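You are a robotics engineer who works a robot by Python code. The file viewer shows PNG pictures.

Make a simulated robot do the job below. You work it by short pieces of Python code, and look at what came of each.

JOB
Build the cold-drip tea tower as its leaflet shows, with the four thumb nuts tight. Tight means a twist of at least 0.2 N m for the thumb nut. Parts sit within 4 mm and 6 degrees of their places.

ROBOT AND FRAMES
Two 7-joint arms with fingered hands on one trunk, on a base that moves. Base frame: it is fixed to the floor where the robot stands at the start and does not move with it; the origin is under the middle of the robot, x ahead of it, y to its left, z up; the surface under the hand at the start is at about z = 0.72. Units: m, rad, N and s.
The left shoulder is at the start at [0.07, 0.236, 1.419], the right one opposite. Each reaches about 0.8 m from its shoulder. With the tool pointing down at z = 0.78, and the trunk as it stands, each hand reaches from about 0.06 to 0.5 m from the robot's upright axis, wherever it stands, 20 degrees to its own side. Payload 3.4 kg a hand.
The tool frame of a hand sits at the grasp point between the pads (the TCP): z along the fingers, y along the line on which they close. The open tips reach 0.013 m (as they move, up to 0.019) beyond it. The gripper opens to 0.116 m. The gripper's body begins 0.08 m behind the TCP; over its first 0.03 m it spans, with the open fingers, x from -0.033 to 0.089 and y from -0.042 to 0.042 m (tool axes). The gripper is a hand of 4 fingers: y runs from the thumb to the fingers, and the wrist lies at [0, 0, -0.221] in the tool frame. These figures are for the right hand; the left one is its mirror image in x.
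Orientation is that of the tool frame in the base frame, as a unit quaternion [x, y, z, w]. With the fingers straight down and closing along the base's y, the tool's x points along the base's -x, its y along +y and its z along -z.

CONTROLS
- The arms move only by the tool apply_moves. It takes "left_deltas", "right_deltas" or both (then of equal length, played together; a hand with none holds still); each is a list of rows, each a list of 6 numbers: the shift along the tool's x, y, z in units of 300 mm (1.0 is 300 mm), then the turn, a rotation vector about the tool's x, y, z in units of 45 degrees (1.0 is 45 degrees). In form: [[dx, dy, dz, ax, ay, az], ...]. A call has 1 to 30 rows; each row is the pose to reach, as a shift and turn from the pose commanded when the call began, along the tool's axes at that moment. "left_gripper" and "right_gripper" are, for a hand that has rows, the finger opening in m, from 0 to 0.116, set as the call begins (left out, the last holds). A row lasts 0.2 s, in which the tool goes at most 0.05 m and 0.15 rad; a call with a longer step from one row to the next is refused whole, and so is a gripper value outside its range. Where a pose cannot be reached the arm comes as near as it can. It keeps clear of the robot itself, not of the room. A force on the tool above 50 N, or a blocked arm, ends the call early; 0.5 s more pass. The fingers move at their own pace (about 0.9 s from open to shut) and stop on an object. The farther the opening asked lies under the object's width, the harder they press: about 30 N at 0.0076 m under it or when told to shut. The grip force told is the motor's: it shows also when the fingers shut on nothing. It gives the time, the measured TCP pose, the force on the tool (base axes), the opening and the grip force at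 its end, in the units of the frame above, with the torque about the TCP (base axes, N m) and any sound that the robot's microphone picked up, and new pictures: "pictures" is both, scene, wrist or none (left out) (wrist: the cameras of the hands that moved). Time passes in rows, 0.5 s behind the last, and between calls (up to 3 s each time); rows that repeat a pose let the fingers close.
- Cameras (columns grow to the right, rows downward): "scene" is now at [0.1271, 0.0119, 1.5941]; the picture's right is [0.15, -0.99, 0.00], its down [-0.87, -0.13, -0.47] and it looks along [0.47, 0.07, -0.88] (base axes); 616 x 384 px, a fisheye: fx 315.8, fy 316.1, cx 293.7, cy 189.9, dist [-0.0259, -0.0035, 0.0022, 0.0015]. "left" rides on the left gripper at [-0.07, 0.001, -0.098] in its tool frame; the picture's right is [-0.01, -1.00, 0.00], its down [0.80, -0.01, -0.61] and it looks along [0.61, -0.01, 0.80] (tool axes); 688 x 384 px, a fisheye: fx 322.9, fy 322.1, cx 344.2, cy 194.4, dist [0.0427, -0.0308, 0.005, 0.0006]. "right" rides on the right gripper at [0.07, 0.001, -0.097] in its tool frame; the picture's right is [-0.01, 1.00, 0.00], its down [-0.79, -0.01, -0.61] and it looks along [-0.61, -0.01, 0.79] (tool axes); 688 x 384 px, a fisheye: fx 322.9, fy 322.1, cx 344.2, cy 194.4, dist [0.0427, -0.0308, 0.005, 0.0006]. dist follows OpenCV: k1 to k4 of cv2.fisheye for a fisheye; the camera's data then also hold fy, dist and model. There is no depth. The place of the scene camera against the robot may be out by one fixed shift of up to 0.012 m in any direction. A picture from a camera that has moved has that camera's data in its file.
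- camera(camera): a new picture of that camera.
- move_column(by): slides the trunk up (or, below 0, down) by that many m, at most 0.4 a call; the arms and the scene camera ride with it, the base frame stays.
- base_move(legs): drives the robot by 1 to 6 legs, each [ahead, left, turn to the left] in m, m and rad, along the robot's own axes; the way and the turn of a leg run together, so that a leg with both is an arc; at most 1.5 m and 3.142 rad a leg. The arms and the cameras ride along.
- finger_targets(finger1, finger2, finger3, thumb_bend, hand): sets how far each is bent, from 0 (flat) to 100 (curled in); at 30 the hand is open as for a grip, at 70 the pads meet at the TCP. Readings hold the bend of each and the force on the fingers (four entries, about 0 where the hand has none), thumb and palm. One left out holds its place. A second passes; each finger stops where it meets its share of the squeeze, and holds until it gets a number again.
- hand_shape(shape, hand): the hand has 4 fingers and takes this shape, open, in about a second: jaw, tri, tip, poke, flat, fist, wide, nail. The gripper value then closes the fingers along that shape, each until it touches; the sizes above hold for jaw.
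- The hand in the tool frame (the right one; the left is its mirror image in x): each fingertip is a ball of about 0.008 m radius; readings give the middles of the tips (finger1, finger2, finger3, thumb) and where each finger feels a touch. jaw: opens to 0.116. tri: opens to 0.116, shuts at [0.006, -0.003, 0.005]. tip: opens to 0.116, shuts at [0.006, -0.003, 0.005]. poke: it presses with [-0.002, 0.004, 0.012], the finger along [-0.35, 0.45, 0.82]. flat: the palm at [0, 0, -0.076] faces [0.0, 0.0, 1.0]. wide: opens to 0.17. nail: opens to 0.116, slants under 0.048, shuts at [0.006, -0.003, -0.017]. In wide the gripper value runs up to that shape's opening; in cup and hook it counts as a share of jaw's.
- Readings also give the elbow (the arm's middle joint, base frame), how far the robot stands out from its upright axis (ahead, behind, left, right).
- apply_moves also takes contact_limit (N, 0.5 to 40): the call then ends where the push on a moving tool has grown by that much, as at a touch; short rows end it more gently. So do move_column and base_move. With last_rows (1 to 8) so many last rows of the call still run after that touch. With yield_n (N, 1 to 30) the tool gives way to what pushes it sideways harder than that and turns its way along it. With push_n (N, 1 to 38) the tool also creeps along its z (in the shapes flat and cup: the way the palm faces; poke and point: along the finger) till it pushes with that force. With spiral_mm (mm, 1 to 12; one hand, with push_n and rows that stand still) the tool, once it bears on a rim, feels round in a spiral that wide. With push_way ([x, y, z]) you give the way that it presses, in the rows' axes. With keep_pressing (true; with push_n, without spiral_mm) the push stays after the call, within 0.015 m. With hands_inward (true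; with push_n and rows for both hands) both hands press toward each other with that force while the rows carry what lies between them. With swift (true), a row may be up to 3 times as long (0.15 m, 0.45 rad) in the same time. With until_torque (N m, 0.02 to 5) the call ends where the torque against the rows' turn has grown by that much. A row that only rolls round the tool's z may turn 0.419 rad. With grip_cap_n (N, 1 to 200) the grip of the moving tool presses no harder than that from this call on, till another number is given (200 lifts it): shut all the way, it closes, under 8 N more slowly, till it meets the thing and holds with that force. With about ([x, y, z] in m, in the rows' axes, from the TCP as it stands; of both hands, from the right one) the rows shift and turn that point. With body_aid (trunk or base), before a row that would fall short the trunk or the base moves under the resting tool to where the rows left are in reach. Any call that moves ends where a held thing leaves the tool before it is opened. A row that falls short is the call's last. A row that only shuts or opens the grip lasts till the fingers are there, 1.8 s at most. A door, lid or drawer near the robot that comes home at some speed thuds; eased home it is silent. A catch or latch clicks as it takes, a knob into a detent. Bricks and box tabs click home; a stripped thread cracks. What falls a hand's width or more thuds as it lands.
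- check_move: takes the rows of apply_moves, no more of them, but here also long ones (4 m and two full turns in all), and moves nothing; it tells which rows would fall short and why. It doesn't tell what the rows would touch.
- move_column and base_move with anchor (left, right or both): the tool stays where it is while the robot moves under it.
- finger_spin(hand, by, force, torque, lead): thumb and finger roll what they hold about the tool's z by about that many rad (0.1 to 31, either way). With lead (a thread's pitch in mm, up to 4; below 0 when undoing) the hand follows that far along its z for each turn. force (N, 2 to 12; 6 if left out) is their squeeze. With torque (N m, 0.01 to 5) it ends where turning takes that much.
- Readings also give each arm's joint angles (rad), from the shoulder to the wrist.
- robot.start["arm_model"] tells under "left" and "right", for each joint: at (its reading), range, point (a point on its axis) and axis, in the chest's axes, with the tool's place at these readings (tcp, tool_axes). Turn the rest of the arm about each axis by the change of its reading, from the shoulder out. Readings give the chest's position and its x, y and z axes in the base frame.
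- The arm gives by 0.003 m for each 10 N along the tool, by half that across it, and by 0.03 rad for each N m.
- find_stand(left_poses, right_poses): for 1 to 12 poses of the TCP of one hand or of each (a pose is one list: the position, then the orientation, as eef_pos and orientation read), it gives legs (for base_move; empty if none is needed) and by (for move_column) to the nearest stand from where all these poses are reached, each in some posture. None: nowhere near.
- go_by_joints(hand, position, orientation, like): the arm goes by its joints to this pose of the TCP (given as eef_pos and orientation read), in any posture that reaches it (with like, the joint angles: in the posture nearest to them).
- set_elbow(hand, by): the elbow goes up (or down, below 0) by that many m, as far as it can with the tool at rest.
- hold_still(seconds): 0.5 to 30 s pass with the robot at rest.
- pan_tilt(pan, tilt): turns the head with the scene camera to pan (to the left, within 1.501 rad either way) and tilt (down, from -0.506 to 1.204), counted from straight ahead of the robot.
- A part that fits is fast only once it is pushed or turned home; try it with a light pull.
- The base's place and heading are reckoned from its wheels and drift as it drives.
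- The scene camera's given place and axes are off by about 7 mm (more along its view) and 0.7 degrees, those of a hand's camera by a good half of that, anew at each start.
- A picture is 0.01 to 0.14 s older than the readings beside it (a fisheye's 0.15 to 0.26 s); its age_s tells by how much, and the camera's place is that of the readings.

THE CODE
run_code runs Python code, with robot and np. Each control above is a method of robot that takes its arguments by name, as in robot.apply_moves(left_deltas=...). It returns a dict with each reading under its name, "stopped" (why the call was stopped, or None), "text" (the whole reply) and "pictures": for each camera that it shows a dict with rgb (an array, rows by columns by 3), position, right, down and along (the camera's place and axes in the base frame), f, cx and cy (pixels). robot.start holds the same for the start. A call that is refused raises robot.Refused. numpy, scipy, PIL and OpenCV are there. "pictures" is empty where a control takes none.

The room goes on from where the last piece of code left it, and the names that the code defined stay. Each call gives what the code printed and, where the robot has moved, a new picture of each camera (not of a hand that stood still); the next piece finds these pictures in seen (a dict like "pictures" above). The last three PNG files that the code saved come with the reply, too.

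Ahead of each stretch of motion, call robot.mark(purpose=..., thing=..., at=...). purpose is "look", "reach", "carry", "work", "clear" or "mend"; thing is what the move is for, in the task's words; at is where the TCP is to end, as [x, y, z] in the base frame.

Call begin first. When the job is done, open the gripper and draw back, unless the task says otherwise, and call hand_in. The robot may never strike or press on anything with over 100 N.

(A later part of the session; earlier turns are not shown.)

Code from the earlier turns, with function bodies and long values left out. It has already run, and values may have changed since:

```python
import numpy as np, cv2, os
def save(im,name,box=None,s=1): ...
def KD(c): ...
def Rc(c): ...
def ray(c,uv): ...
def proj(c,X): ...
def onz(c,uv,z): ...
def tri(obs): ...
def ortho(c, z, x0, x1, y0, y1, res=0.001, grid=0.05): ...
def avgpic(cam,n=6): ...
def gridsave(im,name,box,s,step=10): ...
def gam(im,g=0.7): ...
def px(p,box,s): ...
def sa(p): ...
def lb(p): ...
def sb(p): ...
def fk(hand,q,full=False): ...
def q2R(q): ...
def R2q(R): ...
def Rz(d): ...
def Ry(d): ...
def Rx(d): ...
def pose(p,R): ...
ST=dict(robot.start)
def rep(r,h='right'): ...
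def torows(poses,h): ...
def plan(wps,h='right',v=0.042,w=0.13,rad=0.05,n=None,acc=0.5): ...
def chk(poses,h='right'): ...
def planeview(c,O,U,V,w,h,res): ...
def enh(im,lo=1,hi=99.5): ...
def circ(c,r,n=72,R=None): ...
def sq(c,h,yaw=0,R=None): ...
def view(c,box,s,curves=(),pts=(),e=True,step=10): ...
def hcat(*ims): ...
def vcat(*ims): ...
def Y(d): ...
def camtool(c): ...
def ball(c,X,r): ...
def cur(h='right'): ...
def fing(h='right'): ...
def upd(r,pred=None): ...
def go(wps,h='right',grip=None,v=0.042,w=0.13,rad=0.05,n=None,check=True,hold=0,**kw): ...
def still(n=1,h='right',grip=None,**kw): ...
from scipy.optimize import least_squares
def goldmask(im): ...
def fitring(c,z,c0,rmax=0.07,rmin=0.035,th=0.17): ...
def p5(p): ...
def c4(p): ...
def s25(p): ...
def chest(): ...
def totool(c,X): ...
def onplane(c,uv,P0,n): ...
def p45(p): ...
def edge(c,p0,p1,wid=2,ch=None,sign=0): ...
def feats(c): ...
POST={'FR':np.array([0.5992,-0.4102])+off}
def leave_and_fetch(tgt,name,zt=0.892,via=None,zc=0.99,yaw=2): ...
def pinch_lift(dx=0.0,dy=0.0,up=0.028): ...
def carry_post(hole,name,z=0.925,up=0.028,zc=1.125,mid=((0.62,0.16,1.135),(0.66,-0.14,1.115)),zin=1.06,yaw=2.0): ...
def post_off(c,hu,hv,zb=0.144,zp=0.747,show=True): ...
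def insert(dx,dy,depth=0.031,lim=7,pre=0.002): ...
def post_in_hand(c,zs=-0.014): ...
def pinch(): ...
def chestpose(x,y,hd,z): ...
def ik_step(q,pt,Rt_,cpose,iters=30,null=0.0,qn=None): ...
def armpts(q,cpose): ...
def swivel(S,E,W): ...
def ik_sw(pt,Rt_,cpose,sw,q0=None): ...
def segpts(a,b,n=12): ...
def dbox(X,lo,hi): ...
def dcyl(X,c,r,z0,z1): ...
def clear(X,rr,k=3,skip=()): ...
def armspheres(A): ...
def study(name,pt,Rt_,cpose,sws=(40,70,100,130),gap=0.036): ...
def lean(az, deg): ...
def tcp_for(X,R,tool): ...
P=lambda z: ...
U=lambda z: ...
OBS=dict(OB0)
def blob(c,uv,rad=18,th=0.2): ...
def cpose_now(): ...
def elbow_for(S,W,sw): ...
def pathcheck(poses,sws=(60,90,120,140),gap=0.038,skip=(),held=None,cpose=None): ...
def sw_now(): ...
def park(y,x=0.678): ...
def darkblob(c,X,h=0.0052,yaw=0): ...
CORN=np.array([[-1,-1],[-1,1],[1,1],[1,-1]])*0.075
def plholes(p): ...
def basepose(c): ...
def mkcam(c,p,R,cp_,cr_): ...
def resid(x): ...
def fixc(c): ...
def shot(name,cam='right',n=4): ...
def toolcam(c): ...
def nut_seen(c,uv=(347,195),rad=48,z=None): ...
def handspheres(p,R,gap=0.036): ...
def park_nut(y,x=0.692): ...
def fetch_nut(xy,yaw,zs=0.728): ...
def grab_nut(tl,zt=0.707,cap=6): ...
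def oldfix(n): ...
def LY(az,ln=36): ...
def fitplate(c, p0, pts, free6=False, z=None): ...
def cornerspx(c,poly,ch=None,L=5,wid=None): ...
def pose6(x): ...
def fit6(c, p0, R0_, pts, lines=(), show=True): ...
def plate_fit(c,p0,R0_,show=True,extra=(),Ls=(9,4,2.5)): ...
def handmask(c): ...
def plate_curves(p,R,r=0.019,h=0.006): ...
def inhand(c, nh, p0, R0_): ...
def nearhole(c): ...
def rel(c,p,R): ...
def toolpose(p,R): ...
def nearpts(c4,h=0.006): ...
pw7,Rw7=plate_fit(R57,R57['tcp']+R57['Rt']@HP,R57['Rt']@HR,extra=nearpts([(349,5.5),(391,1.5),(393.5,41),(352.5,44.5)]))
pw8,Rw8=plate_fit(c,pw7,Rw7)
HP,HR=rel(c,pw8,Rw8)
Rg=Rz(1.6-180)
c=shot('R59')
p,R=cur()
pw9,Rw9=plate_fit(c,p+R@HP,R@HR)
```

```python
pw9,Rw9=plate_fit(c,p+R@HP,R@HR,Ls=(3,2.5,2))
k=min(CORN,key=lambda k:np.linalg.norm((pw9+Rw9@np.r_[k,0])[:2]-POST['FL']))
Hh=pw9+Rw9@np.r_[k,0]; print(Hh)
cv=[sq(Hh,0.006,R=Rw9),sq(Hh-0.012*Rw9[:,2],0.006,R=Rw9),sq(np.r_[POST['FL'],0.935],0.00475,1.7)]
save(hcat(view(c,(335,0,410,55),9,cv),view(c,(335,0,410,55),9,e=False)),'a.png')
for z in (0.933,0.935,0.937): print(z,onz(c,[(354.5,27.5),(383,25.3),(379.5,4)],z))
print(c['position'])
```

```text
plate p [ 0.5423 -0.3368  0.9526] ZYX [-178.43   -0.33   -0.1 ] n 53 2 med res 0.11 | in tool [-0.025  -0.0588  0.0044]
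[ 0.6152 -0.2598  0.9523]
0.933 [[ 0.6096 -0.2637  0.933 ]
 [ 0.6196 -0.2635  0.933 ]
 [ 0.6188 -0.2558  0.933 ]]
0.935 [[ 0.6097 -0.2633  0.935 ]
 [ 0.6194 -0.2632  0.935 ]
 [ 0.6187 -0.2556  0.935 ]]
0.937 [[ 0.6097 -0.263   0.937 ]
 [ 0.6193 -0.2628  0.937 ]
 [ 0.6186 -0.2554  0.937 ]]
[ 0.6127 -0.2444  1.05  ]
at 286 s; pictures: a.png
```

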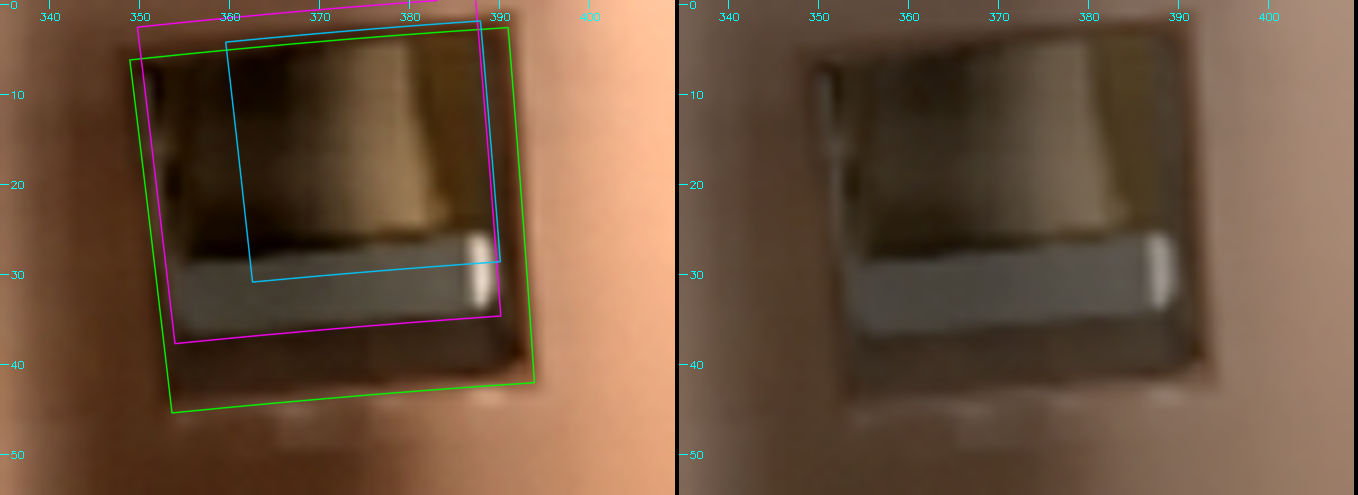

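```python
print(POST)
HP,HR=rel(c,pw9,Rw9)
p,R=cur(); d=np.array([-0.0007,0.0014,0])
r=go([(p+d+[0,0,-0.002],R),(p+d+[0,0,-0.039],R)],v=0.003,rad=0.001,contact_limit=3)
c=shot('R60')
p,R=cur()
pw10,Rw10=plate_fit(c,p+R@HP,R@HR,Ls=(3,2.5,2))
save(view(c,(0,0,688,384),2,plate_curves(pw10,Rw10),step=50),'a.png'); fing()
```

```text
{'FR': array([ 0.6182, -0.4095]), 'NR': array([ 0.4683, -0.4139]), 'FL': array([ 0.6169, -0.2598]), 'NL': array([ 0.4659, -0.2634])}
stopped stopped in row 16 (right hand): the force on the tool changed by as much as was asked; the commanded pose now lies on the row's line, as far along as the tool got | p [ 0.6021 -0.3151  0.9194] rv [ -3.3   0.5 -94.2] F [0.2, -0.4, -1.1] T [0.0, -0.04, -0.03] gap 0.0158 grip 12.0 elbow [0.4828, -0.3481, 1.4156] t 289.4
plate p [ 0.5411 -0.3358  0.9193] ZYX [-178.38    0.25   -0.05] n 54 1 med res 0.13 | in tool [-0.0252 -0.0593  0.0033]
{'right_finger_gap': 0.0158, 'right_shape': 'fingers', 'right_bend': [49.0, 46.0, 45.0, 100.0], 'right_finger forces': [5.6, 6.3, 12.2, 0.0, 0.0, 0.0], 'right_fingertips': [[0.0188, 0.0381, 0.0052], [-0.019, 0.0419, 0.0045], [-0.0194, -0.0454, 0.0061], [0.0179, 0.0249, -0.0219]], 'right_touch': [[0.018, 0.0333, 0.0038], [-0.0198, 0.0369, 0.0049], [-0.0177, -0.0399, 0.006], None]}
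at 289 s; pictures: scene, right, a.png
```

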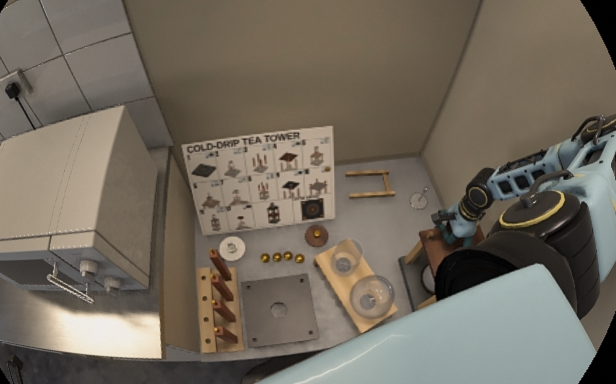

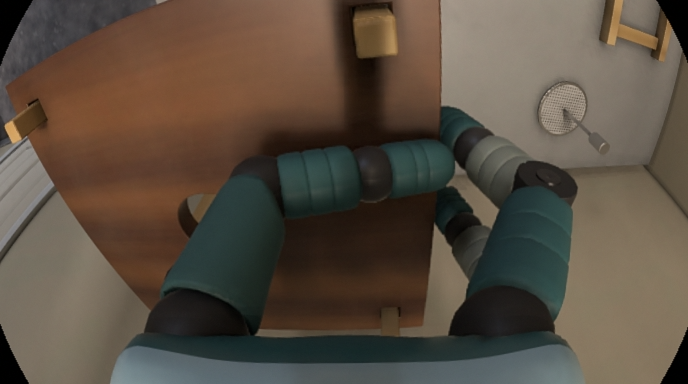

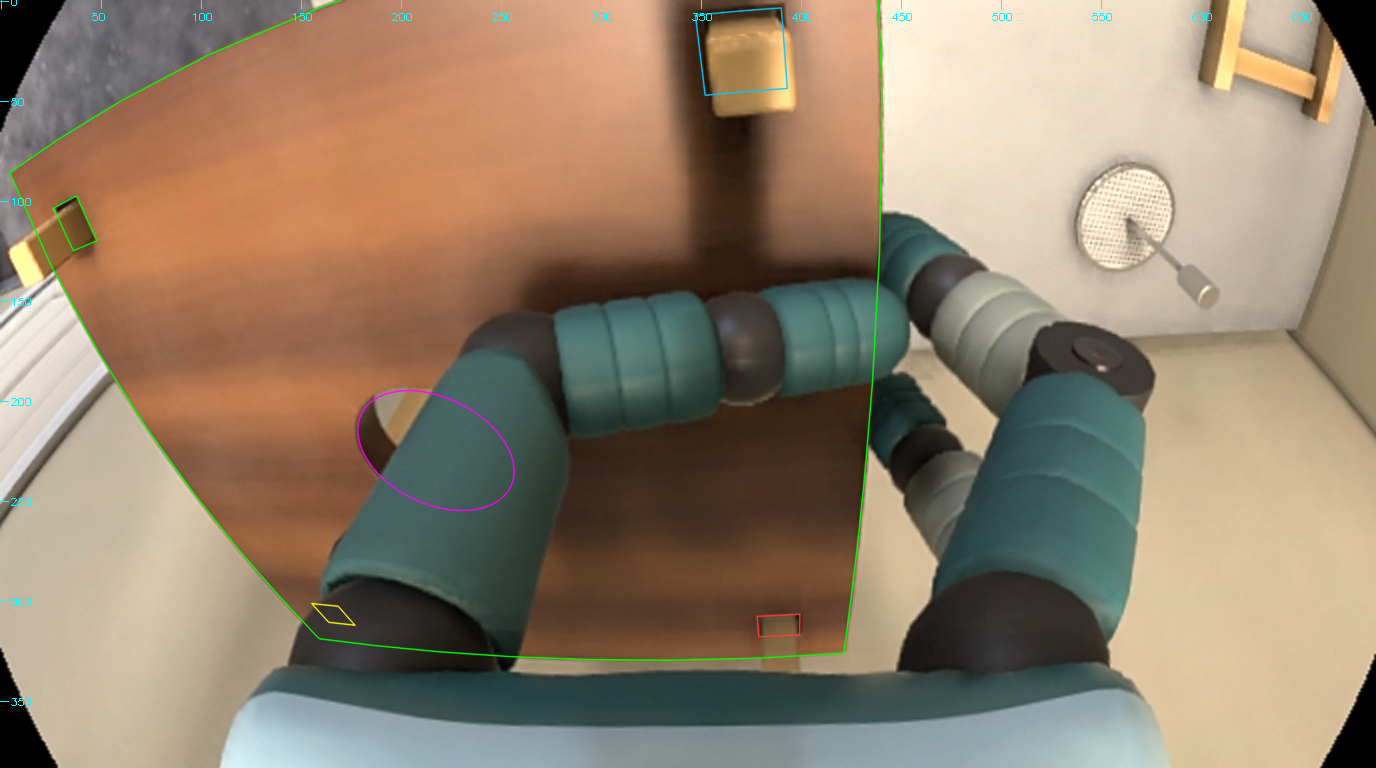

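```python
SHELF=pw10.copy()
p,R=cur()
robot.mark(purpose='clear',thing='wood shelf',at=[float(p[0]),float(p[1]),0.965])
r=upd(robot.finger_targets(finger1=39,finger2=37,finger3=37,hand='right'),cur()); fing(); rep(r)
c=shot('R61'); pw11,Rw11=plate_fit(c,pw10,Rw10,Ls=(3,2.5,2))
assert max(ST['right_finger forces'][:4])<1
r=go([(p+[0,0,0.045],R)],v=0.02,contact_limit=5)
c=shot('R62')
save(view(c,(0,0,688,384),2,plate_curves(pw11,Rw11),step=50),'a.png')
```

```text
{'right_finger_gap': 0.0248, 'right_shape': 'fingers', 'right_bend': [38.0, 37.0, 37.0, 100.0], 'right_finger forces': [0.0, 0.0, 0.0, 0.1, 0.0, 0.1], 'right_fingertips': [[0.0184, 0.0544, 0.005], [-0.0188, 0.0558, 0.0044], [-0.0192, -0.0559, 0.0057], [0.0179, 0.0249, -0.0219]], 'right_touch': [[0.018, 0.0333, 0.0038], [-0.0198, 0.0369, 0.0049], [-0.0177, -0.0399, 0.006], None]}
stopped None | p [ 0.6019 -0.3147  0.9191] rv [ -3.3   0.6 -94.2] F [0.0, -0.2, -0.5] T [-0.03, 0.01, 0.01] gap 0.0248 grip 0.0 elbow [0.4828, -0.3481, 1.4156] t 290.5
plate p [ 0.5416 -0.3358  0.9186] ZYX [-178.5    -0.13   -0.03] n 56 1 med res 0.17 | in tool [-0.0254 -0.0585  0.0038]
stopped None | p [ 0.6023 -0.3151  0.9645] rv [ -3.2   0.5 -94.3] F [0.0, -0.2, 0.2] T [-0.01, 0.03, 0.01] gap 0.024 grip 0.1 elbow [0.4684, -0.3517, 1.4523] t 293.0
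at 293 s; pictures: scene, right, a.png
```

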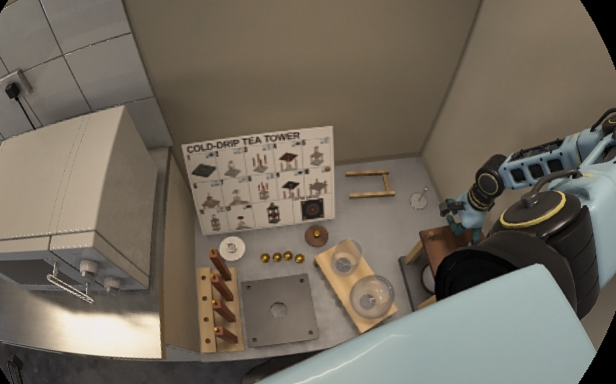

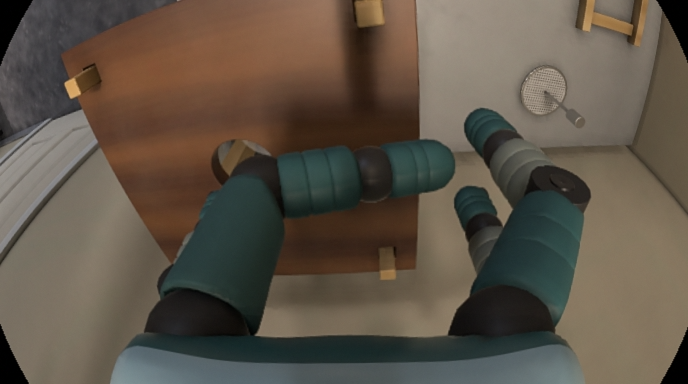

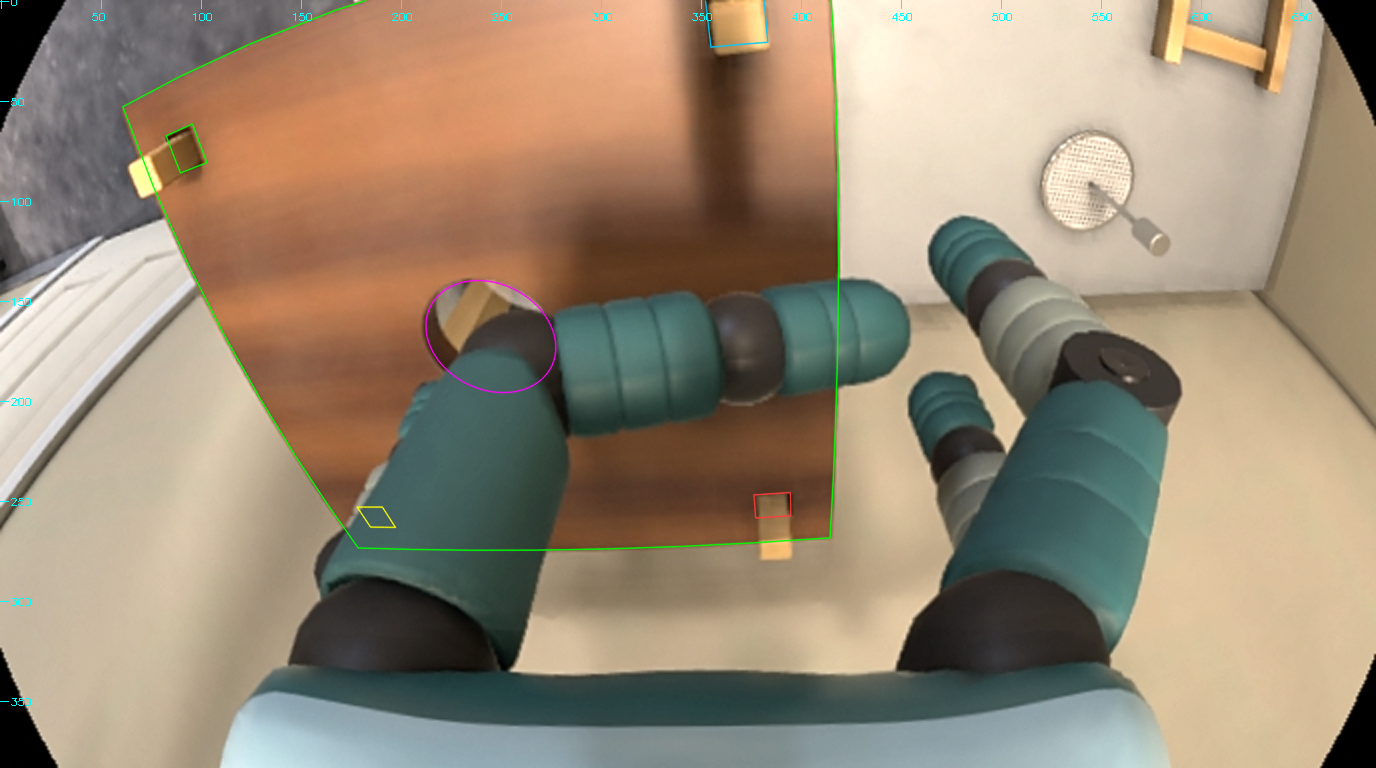

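```python
SHELF=pw11.copy()
import inspect; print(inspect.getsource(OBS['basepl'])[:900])
wps=[((0.615,-0.29,0.99),Y(-85)),((0.66,-0.17,0.99),Y(-40)),((0.623,-0.059,0.975),Y(2)),((0.623,-0.059,0.925),Y(2))]
ps=plan(wps,rad=[0.03,0.1,0.04]); pathcheck(ps,sws=(100,140),gap=0.11)
```

```text
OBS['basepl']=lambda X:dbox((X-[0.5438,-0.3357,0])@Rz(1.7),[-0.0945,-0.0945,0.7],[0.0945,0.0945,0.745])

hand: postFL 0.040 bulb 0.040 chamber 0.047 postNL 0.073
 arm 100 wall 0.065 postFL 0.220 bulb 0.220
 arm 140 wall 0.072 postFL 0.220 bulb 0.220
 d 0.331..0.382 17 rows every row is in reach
at 293 s; pictures: scene
```

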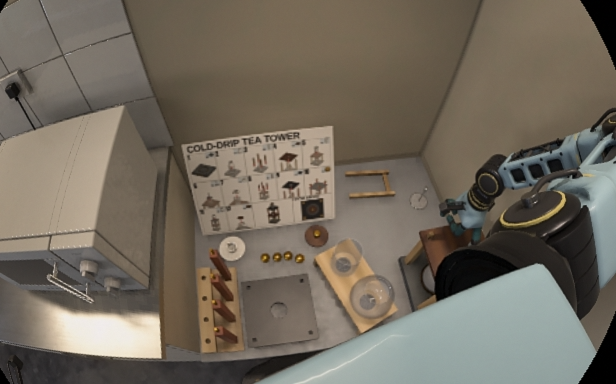

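```python
OBS['shelf']=lambda X:dbox((X-[0.5416,-0.3358,0])@Rz(1.5),[-0.095,-0.095,0.906],[0.095,0.095,0.919])
robot.mark(purpose='reach',thing='glass chamber',at=[0.623,-0.059,0.85])
r=go(wps,rad=[0.03,0.1,0.04],grip=0.105); fing()
c=shot('R63')
CH=np.array([0.623,-0.059])
save(view(c,(170,0,520,300),3.5,[circ(np.r_[CH,0.87],0.037),circ(np.r_[CH,0.776],0.037)],step=20),'a.png')
```

```text
stopped None | p [ 0.6234 -0.0589  0.9242] rv [-0.1  0.   1.9] F [0.5, 0.5, 0.6] T [-0.03, 0.01, 0.03] gap 0.1039 grip 0.2 elbow [0.54, -0.2987, 1.3172] t 297.6
{'right_finger_gap': 0.1039, 'right_shape': 'tri', 'right_bend': [34.0, 34.0, 34.0, 35.0], 'right_finger forces': [0.1, 0.0, 0.1, 0.0, 0.0, 0.0], 'right_fingertips': [[0.019, 0.0603, 0.005], [-0.0191, 0.0611, 0.0053], [-0.0191, -0.0598, 0.0043], [0.0174, -0.0603, 0.0038]], 'right_touch': [[0.018, 0.0333, 0.0038], [-0.0198, 0.0369, 0.0049], [-0.0177, -0.0399, 0.006], None]}
at 298 s; pictures: scene, right, a.png
```

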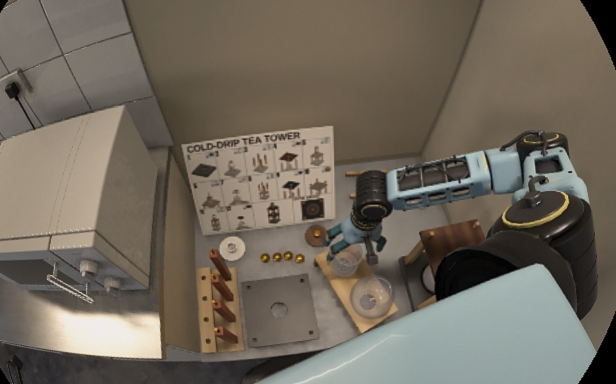

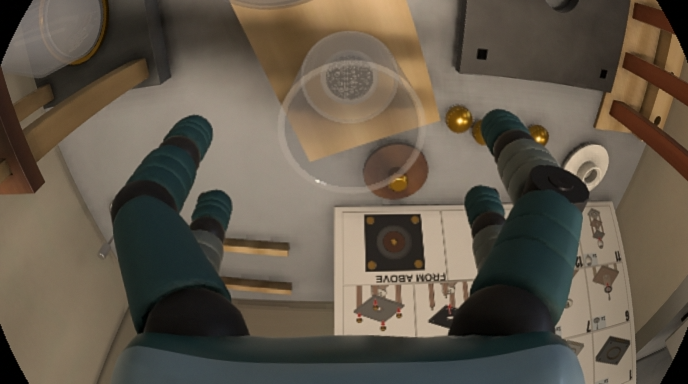

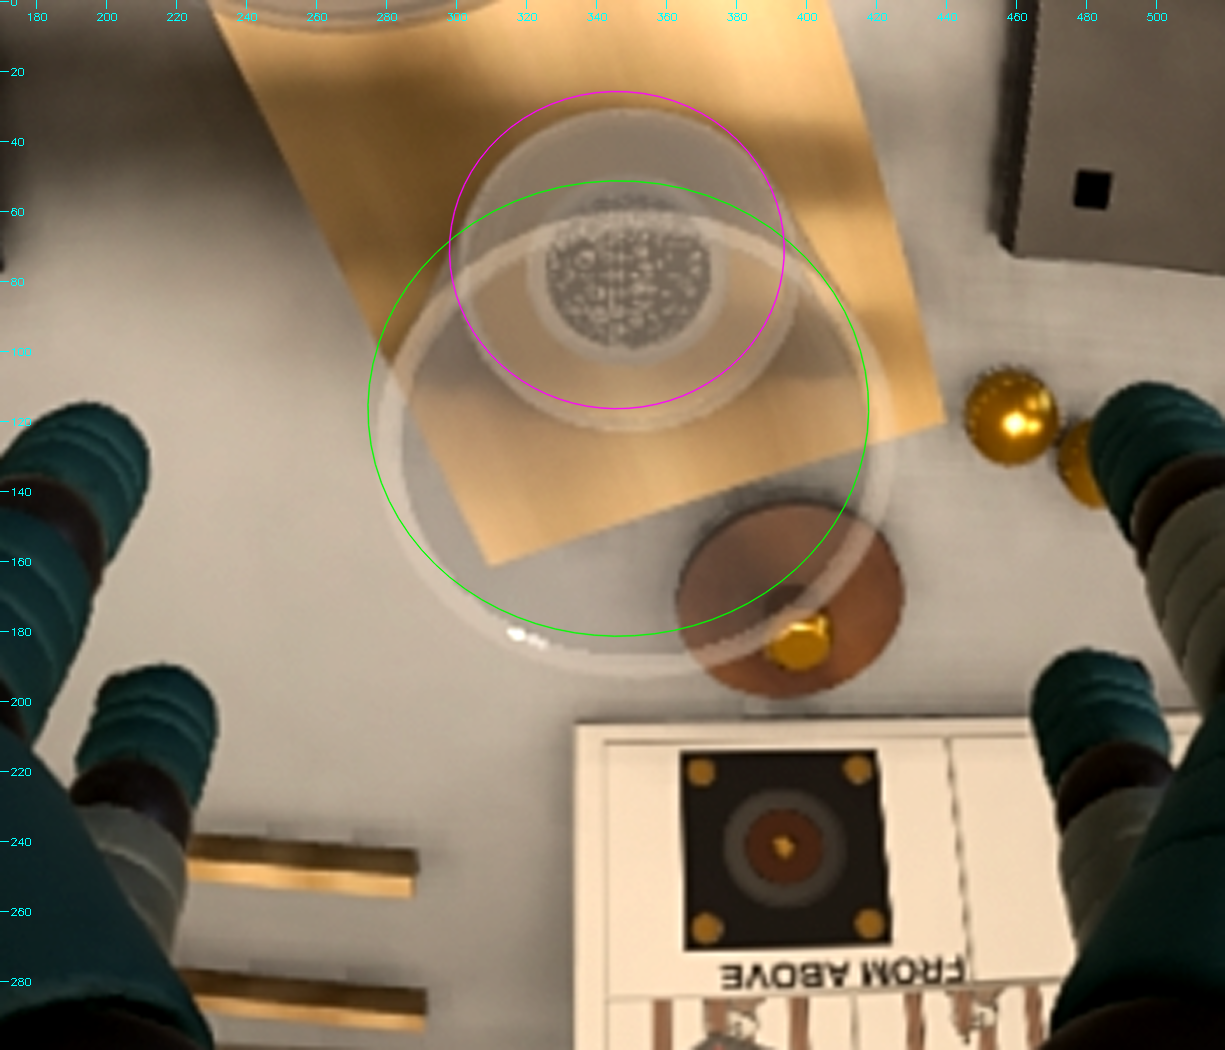

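```python
def ringpts(c,C,r,angs,L=3.5,sign=0,ch=None,wid=2):
    out=[]
    for t in np.radians(angs):
        e=np.array([np.cos(t),np.sin(t),0]); u=proj(c,np.array(C)+r*e)[0]; u2=proj(c,np.array(C)+r*1.02*e)[0]; n=(u2-u)/np.linalg.norm(u2-u)
        if not(5<u[0]<683 and 5<u[1]<379): continue
        out.append(edge(c,u-L*n,u+L*n,wid,ch,sign))
    return np.array(out)
def fitcirc(c,U,z,c0,r0):
    X=onz(c,U,z)[:,:2]; s=least_squares(lambda p:np.linalg.norm(X-p[:2],axis=1)-p[2],[*c0,r0],loss='soft_l1',f_scale=0.0003); return s.x,np.median(abs(s.fun))
def fitcircR(c,U,r,c0,z0):
    s=least_squares(lambda p:np.linalg.norm(onz(c,U,p[2])[:,:2]-p[:2],axis=1)-r,[*c0,z0],loss='soft_l1',f_scale=0.0003); return s.x,np.median(abs(s.fun))
x,_=fitcirc(c,[(278,125),(425,128),(350,193),(350,60.5),(300,175),(403,175)],0.87,CH,0.037); print(x)
U=ringpts(c,[x[0],x[1],0.87],x[2],np.arange(0,360,6),2.5,-1,(0,0,1)); x1,e=fitcirc(c,U,0.87,CH,0.037); print(x1,e)
x,_=fitcirc(c,[(301,77),(398,77),(350,30.5),(350,123)],0.778,CH,0.037); print(x)
U2=ringpts(c,[x[0],x[1],0.778],x[2],np.arange(0,360,6),2.5,-1,(0,0,1)); x2,e=fitcirc(c,U2,0.778,CH,0.037); print(x2,e)
for z in (0.865,0.87,0.875,0.88): print(z,fitcirc(c,U,z,CH,0.037))
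for z in (0.775,0.78,0.785): print(z,fitcirc(c,U2,z,CH,0.037))
print(fitcirc(c,[(320.5,77),(377,77),(349,51),(349,104)],0.778,CH,0.037),fitcirc(c,[(325.5,77),(373,77),(349,55),(349,99.5)],0.778,CH,0.037))
save(view(c,(260,10,440,210),5,[circ(np.r_[x1[:2],0.87],x1[2]),circ(np.r_[x2[:2],0.778],x2[2])],step=20),'a.png')
```

```text
[ 0.6296 -0.0559  0.039 ]
[ 0.6293 -0.0561  0.0392] 5.58651828925609e-05
[ 0.6273 -0.056   0.0377]
[ 0.6272 -0.0563  0.0379] 5.115606372537579e-05
0.865 (array([ 0.6317, -0.056 ,  0.0404]), np.float64(5.779519774616951e-05))
0.87 (array([ 0.6293, -0.0561,  0.0392]), np.float64(5.58651828925609e-05))
0.875 (array([ 0.6268, -0.0563,  0.0379]), np.float64(5.3937435398502404e-05))
0.88 (array([ 0.6243, -0.0564,  0.0366]), np.float64(5.2012295410169135e-05))
0.775 (array([ 0.6281, -0.0563,  0.0384]), np.float64(5.177478131681082e-05))
0.78 (array([ 0.6266, -0.0564,  0.0376]), np.float64(5.074412705893122e-05))
0.785 (array([ 0.6251, -0.0564,  0.0368]), np.float64(4.971299625832967e-05))
(array([ 0.6267, -0.0566,  0.0217]), np.float64(7.431498663441546e-05)) (array([ 0.6263, -0.0563,  0.0182]), np.float64(7.557400125396581e-05))
at 298 s; pictures: a.png
```

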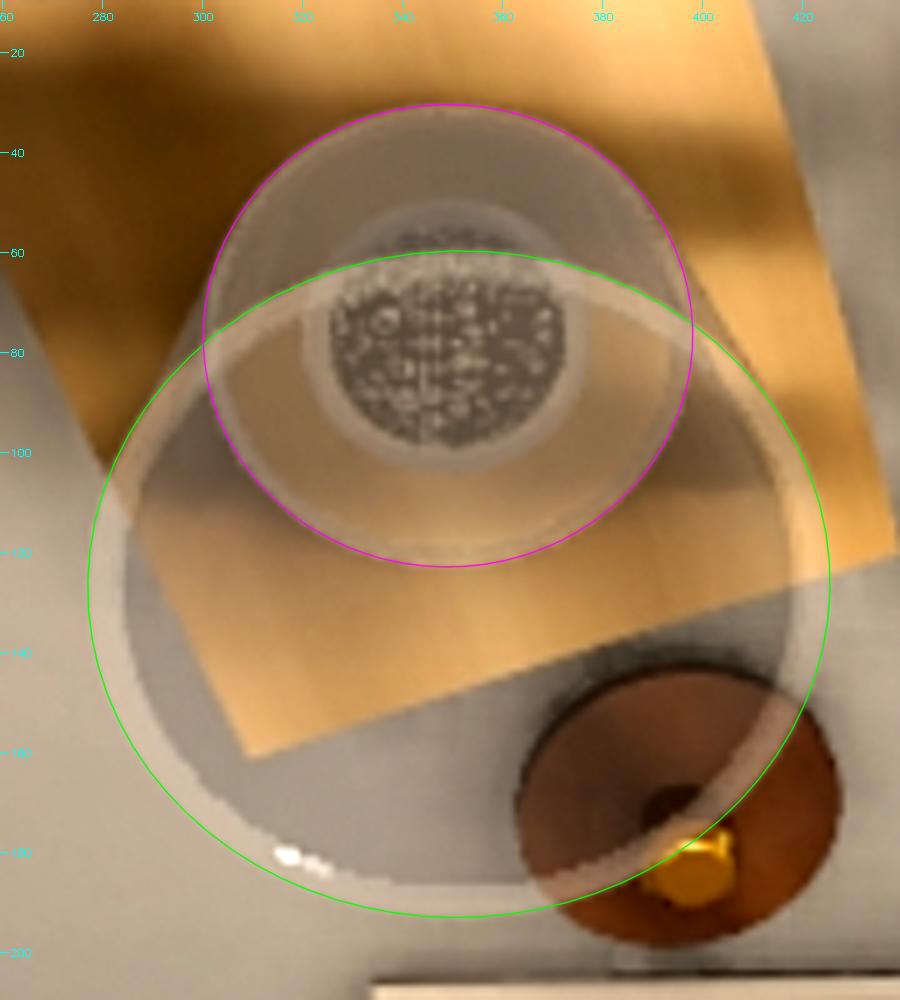

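```python
CH=np.array([0.6268,-0.0563])
robot.mark(purpose='reach',thing='glass chamber',at=[0.6268,-0.0563,0.858])
r=go([((CH[0],CH[1],0.90),Y(2)),((CH[0],CH[1],0.858),Y(2))],v=0.02,rad=0.01)
c=shot('R64')
U=ringpts(c,[CH[0],CH[1],0.875],0.0378,np.arange(90,270,6),4,-1,(0,0,1)); print(fitcircR(c,U,0.0378,CH,0.875), cur()[0])
save(view(c,(170,0,520,384),2.5,[circ(np.r_[CH,0.875],0.0378),circ(np.r_[CH,0.779],0.0378)],step=20),'a.png')
```

```text
stopped None | p [ 0.6271 -0.0564  0.8577] rv [-0.1 -0.   2.1] F [0.9, 0.0, -0.1] T [-0.05, 0.0, 0.01] gap 0.1039 grip 0.0 elbow [0.5396, -0.2737, 1.2766] t 299.2
(array([ 0.6262, -0.0564,  0.8739]), np.float64(0.00011592959927077956)) [ 0.6271 -0.0564  0.8577]
at 299 s; pictures: scene, right, a.png
```

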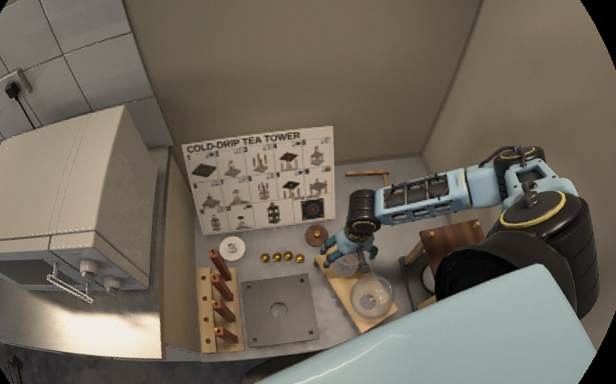

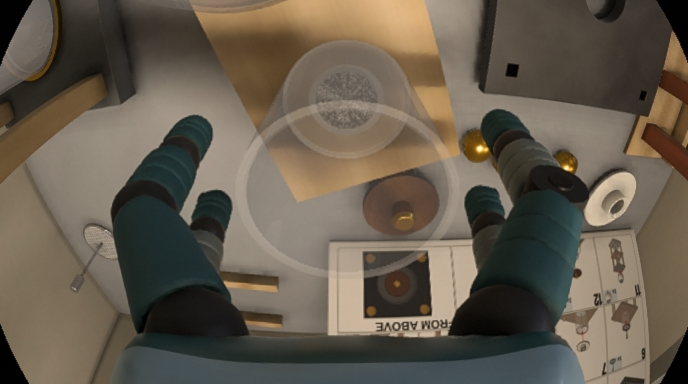

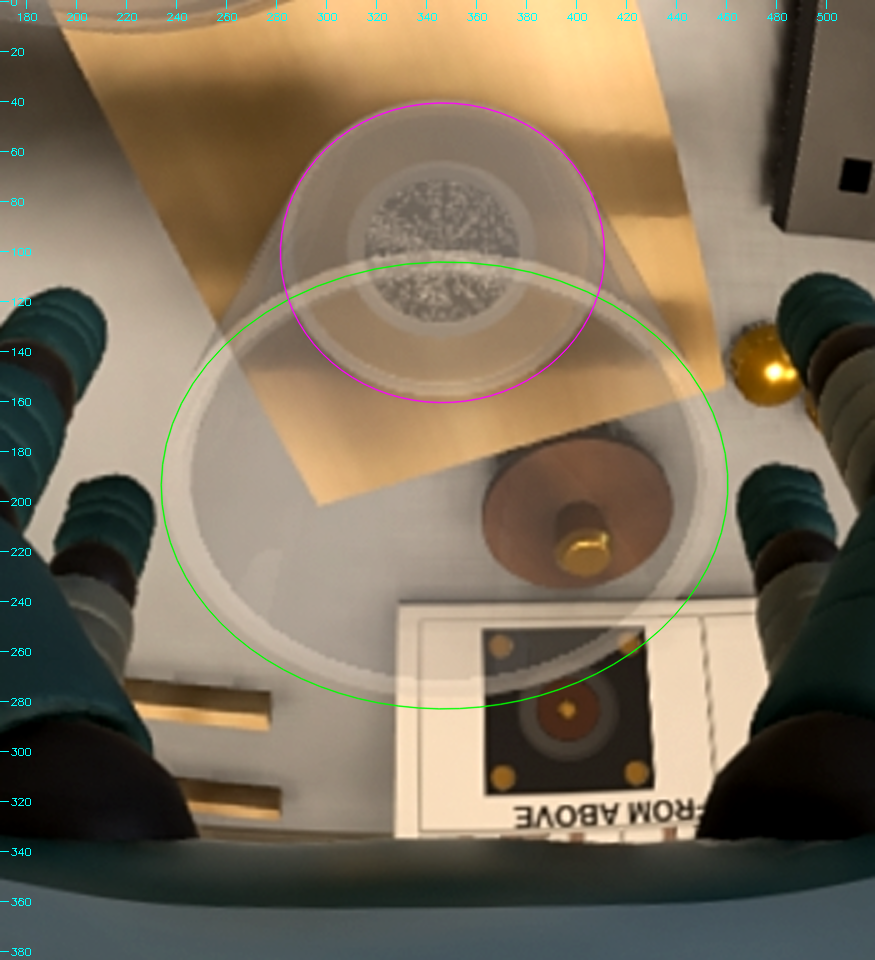

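```python
r=still(1,grip=0.045,grip_cap_n=10); fing()
c=shot('R65')
def chamber_fit(c,C,show=True):
    U=ringpts(c,C,0.0378,np.arange(0,360,6),4,-1,(0,0,1)); x,e=fitcircR(c,U,0.0378,C[:2],C[2])
    if show: print('rim',x,e,'tool',totool(c,x)[0])
    return x
x=chamber_fit(c,np.array([0.6262,-0.0564,0.874]))
save(view(c,(170,0,520,384),2.5,[circ(x,0.0378),circ(x-[0,0,0.096],0.0378)],step=20),'a.png')
```

```text
stopped None | p [ 0.6273 -0.0566  0.8574] rv [-0.2 -0.   2.2] F [-0.2, -0.5, 0.4] T [-0.02, -0.02, -0.02] gap 0.0594 grip 10.0 elbow [0.5396, -0.2737, 1.2766] t 300.7
{'right_finger_gap': 0.0594, 'right_shape': 'tri', 'right_bend': [47.0, 47.0, 51.0, 50.0], 'right_finger forces': [8.9, 8.3, 8.4, 0.0, 9.0, 0.0], 'right_fingertips': [[0.0186, 0.0408, 0.0054], [-0.0194, 0.0409, 0.0057], [-0.0193, -0.0351, 0.0054], [0.018, -0.0356, 0.0034]], 'right_touch': [[0.0172, 0.0371, 0.0049], [-0.016, 0.0368, 0.005], [-0.0171, -0.0308, 0.0053], [0.0164, -0.031, 0.0044]]}
rim [ 0.6264 -0.0556  0.8741] 0.000651723524189244 tool [ 0.0008  0.001  -0.0167]
at 301 s; pictures: scene, right, a.png
```

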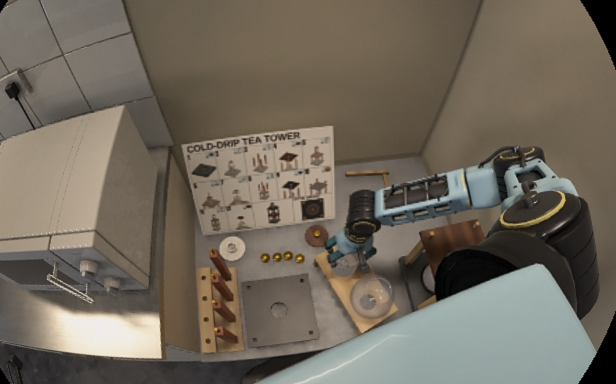

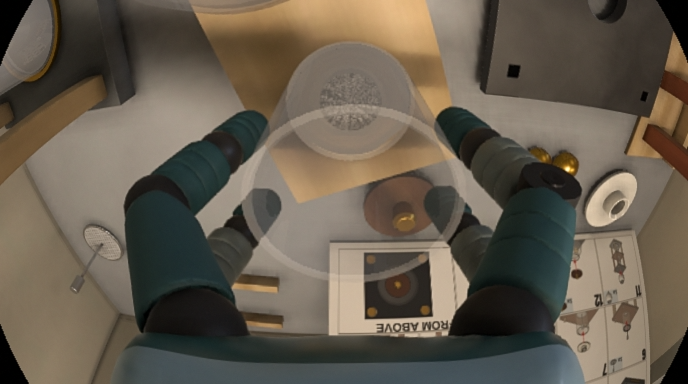

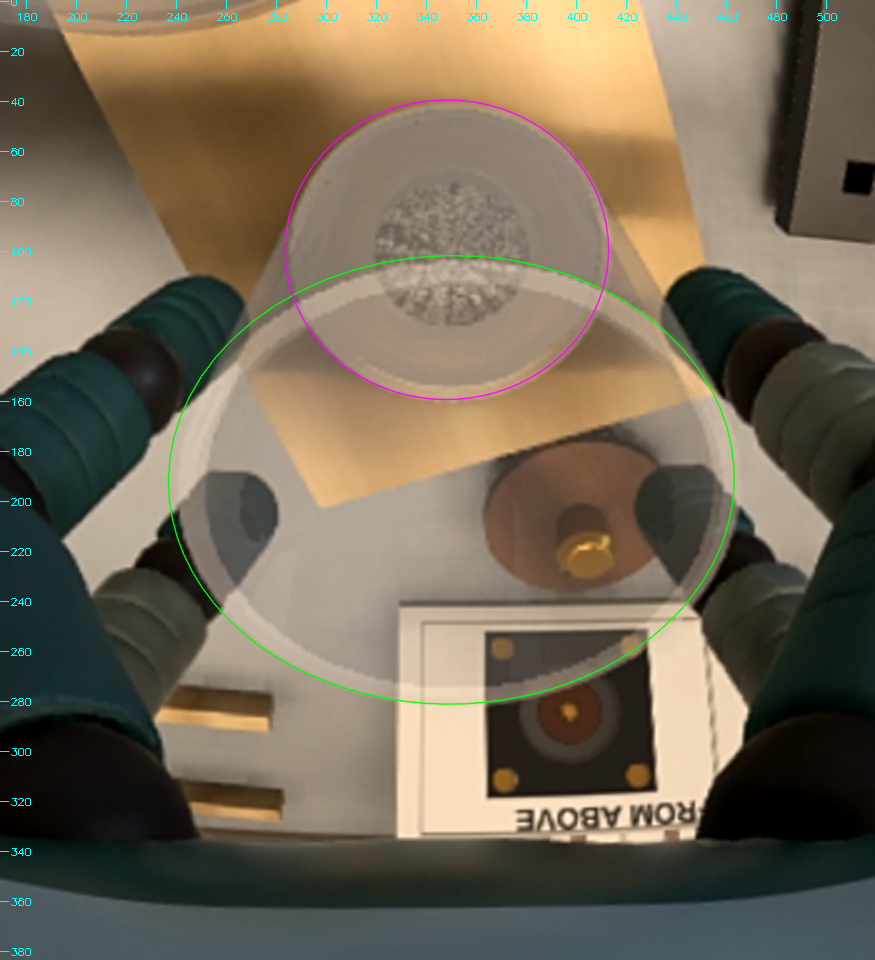

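```python
p,R=cur()
robot.mark(purpose='carry',thing='glass chamber',at=[0.5416,-0.338,0.998])
r=go([(p+[0,0,0.05],R)],v=0.012,contact_limit=7); assert not r['stopped']
cs=shot('S66','scene'); c=shot('R66')
save(hcat(view(cs,(300,200,420,330),6),view(c,(170,0,520,384),2,step=20)),'a.png'); fing()
p,R=cur()
wps=[((0.635,-0.06,1.0),Y(2)),((0.68,-0.17,1.07),Y(2)),((0.60,-0.31,1.075),Y(2)),((0.5416,-0.338,1.07),Y(2))]
ps=plan(wps,rad=[0.05,0.1,0.04]); OBS.pop('chamber',None)
held=(np.array([[0,0,0.05],[0,0,0.09]]),np.array([0.045,0.025]))
pathcheck(ps,sws=(100,140),gap=0.06,held=held)
```

```text
stopped None | p [ 0.6275 -0.0563  0.9075] rv [-0.2 -0.1  2.2] F [0.0, 0.0, -1.5] T [0.0, 0.02, 0.0] gap 0.0594 grip 9.9 elbow [0.5413, -0.291, 1.3035] t 303.2
{'right_finger_gap': 0.0594, 'right_shape': 'tri', 'right_bend': [47.0, 47.0, 51.0, 50.0], 'right_finger forces': [9.4, 8.5, 8.3, 0.0, 9.0, 0.0], 'right_fingertips': [[0.0186, 0.0408, 0.0054], [-0.0194, 0.0409, 0.0057], [-0.0193, -0.0351, 0.0054], [0.018, -0.0356, 0.0034]], 'right_touch': [[0.017, 0.0362, 0.0056], [-0.0168, 0.037, 0.0043], [-0.0169, -0.0316, 0.0049], [0.0151, -0.0306, 0.0044]]}
hand: bulb 0.043 wall 0.077 postFL 0.121 shelf 0.124
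held: postFL 0.023 bulb 0.029 rack 0.030 shelf 0.036
 arm 100 wall 0.061 bulb 0.220 postFL 0.244
 arm 140 wall 0.090 bulb 0.220 postFL 0.248
 d 0.316..0.367 13 rows every row is in reach
at 303 s; pictures: scene, right, a.png
```

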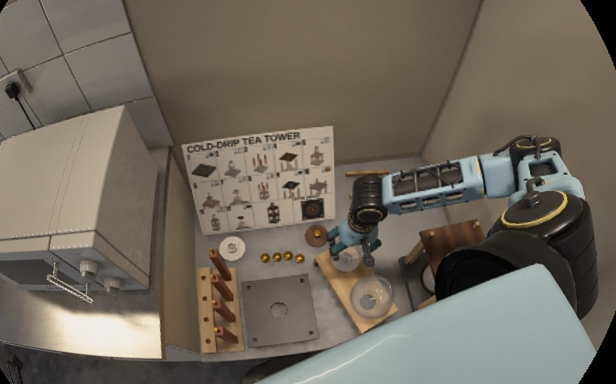

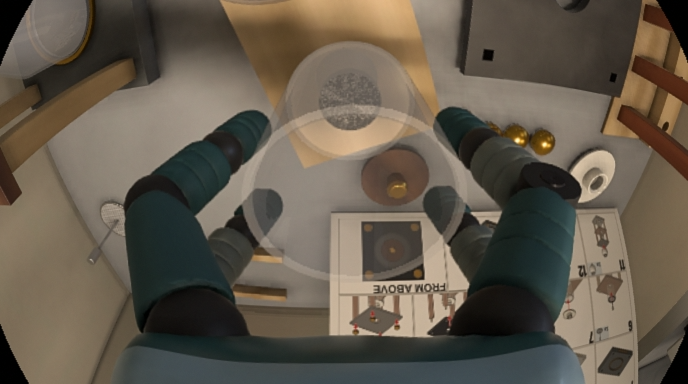

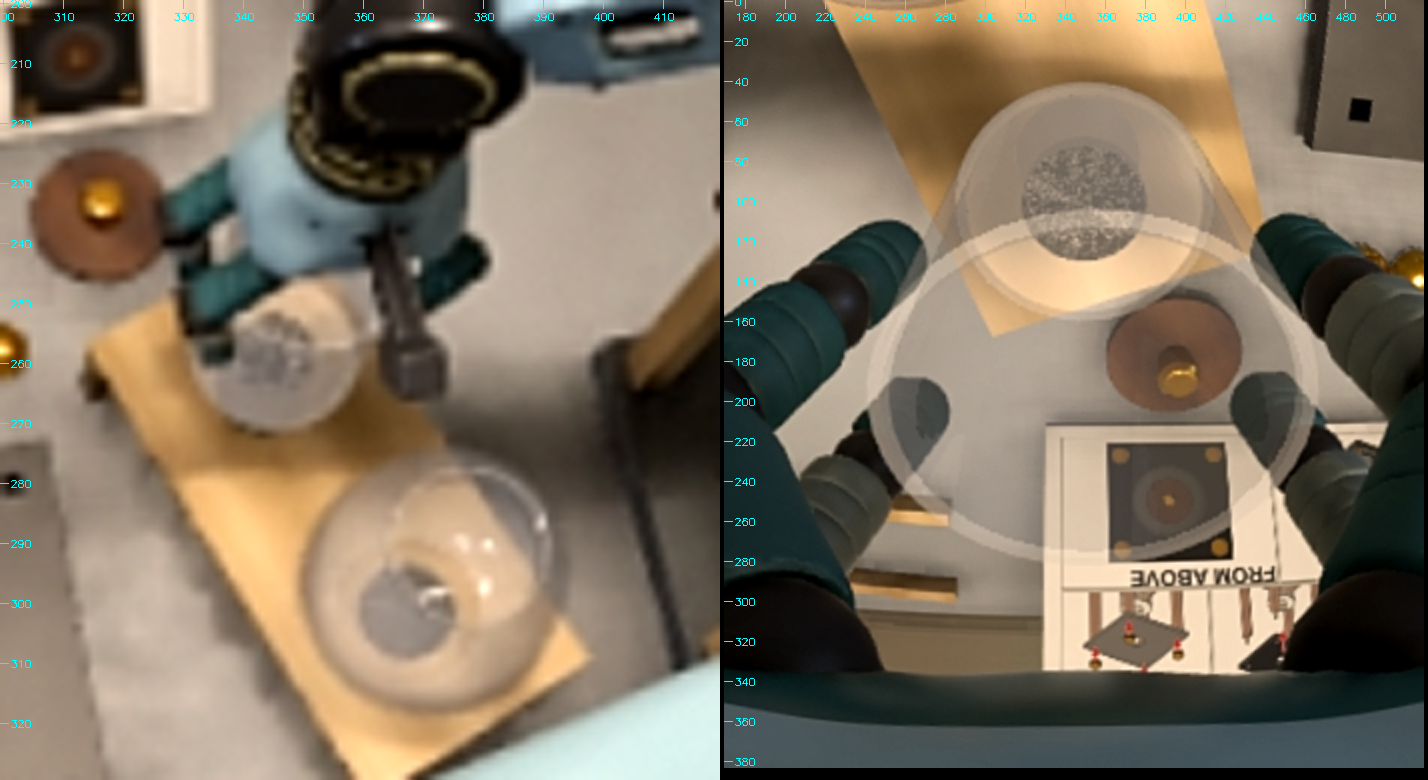

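```python
c=shot('R66',n=8)
xr=chamber_fit(c,c['tcp']+c['Rt']@np.array([0.0008,0.0025,-0.0167]))
zf=c['tcp'][2]-0.0785
U2=ringpts(c,[xr[0],xr[1],zf],0.0378,np.arange(90,270,6),3,-1,(0,0,1)); xf,e=fitcircR(c,U2,0.0378,xr[:2],zf); print(xf,e,totool(c,xf))
im=c['rgb'][30:170,280:420].astype(float)
g=im[...,2]; g=np.clip((g-np.percentile(g,20))/(np.percentile(g,85)-np.percentile(g,20)),0,1)*255
g=cv2.resize(g.astype(np.uint8),None,fx=5,fy=5,interpolation=cv2.INTER_CUBIC)
save(hcat(view(c,(280,30,420,170),5,[circ(xf,0.0378),circ(xf,0.018),circ(xf-[0,0,0.012],0.018)]),np.dstack([g]*3)),'a.png')
```

```text
rim [ 0.6273 -0.0539  0.9243] 0.00010617715598366245 tool [ 0.0001  0.0024 -0.0169]
[ 0.6274 -0.0544  0.828 ] 6.72242019711354e-05 [[0.0002 0.0021 0.0795]]
at 303 s; pictures: a.png
```

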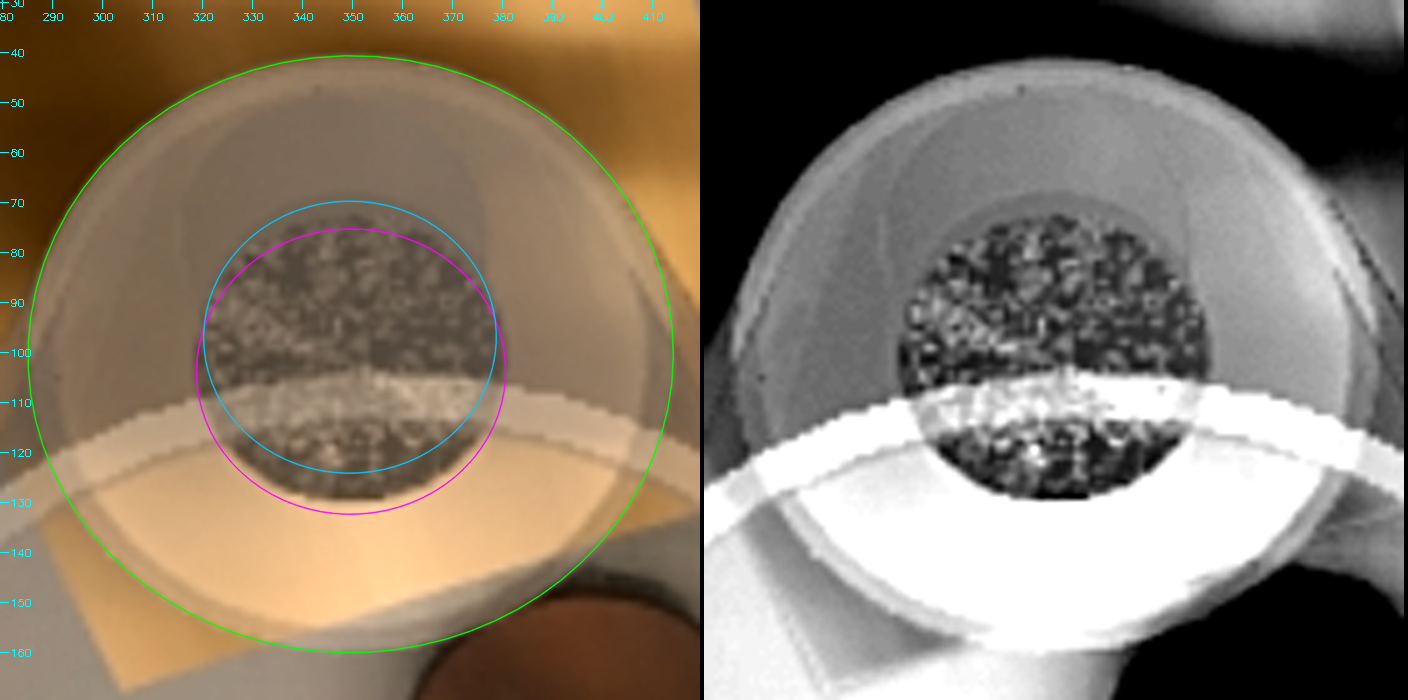

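```python
CT_=np.array([0.0002,0.0022,0]); t=np.r_[SHELF[:2],0]-Y(2)@CT_
wps=[((0.635,-0.06,1.0),Y(2)),((0.68,-0.17,1.065),Y(2)),((0.60,-0.31,1.068),Y(2)),((t[0],t[1],1.06),Y(2)),((t[0],t[1],1.022),Y(2))]
r=go(wps,rad=[0.05,0.1,0.04,0.02],v=0.036)
c=shot('R67',n=8)
xr=chamber_fit(c,c['tcp']+c['Rt']@np.array([0.0001,0.0024,-0.0169]))
zf=c['tcp'][2]-0.0795
U2=ringpts(c,[xr[0],xr[1],zf],0.0378,np.arange(90,270,6),3,-1,(0,0,1)); xf,e=fitcircR(c,U2,0.0378,xr[:2],zf); print(xf,e,totool(c,xf))
save(hcat(view(c,(280,30,420,170),5,[circ(SHELF,0.0195),circ(xf-[0,0,0.015],0.018)]),view(c,(280,30,420,170),5)),'a.png')
save(view(c,(0,0,688,384),2,plate_curves(SHELF,Rz(1.5)),step=50),'b.png')
```

```text
stopped None | p [ 0.5415 -0.3377  1.0211] rv [0.1 0.1 1.9] F [0.5, -0.7, -1.2] T [-0.03, -0.01, 0.02] gap 0.0592 grip 10.3 elbow [0.3962, -0.348, 1.5138] t 306.8
rim [ 0.5415 -0.3354  1.0379] 9.453609405940186e-05 tool [-0.      0.0023 -0.0167]
[ 0.541  -0.3357  0.9425] 5.5136037790677606e-05 [[0.0004 0.0019 0.0786]]
at 307 s; pictures: scene, right, a.png, b.png
```

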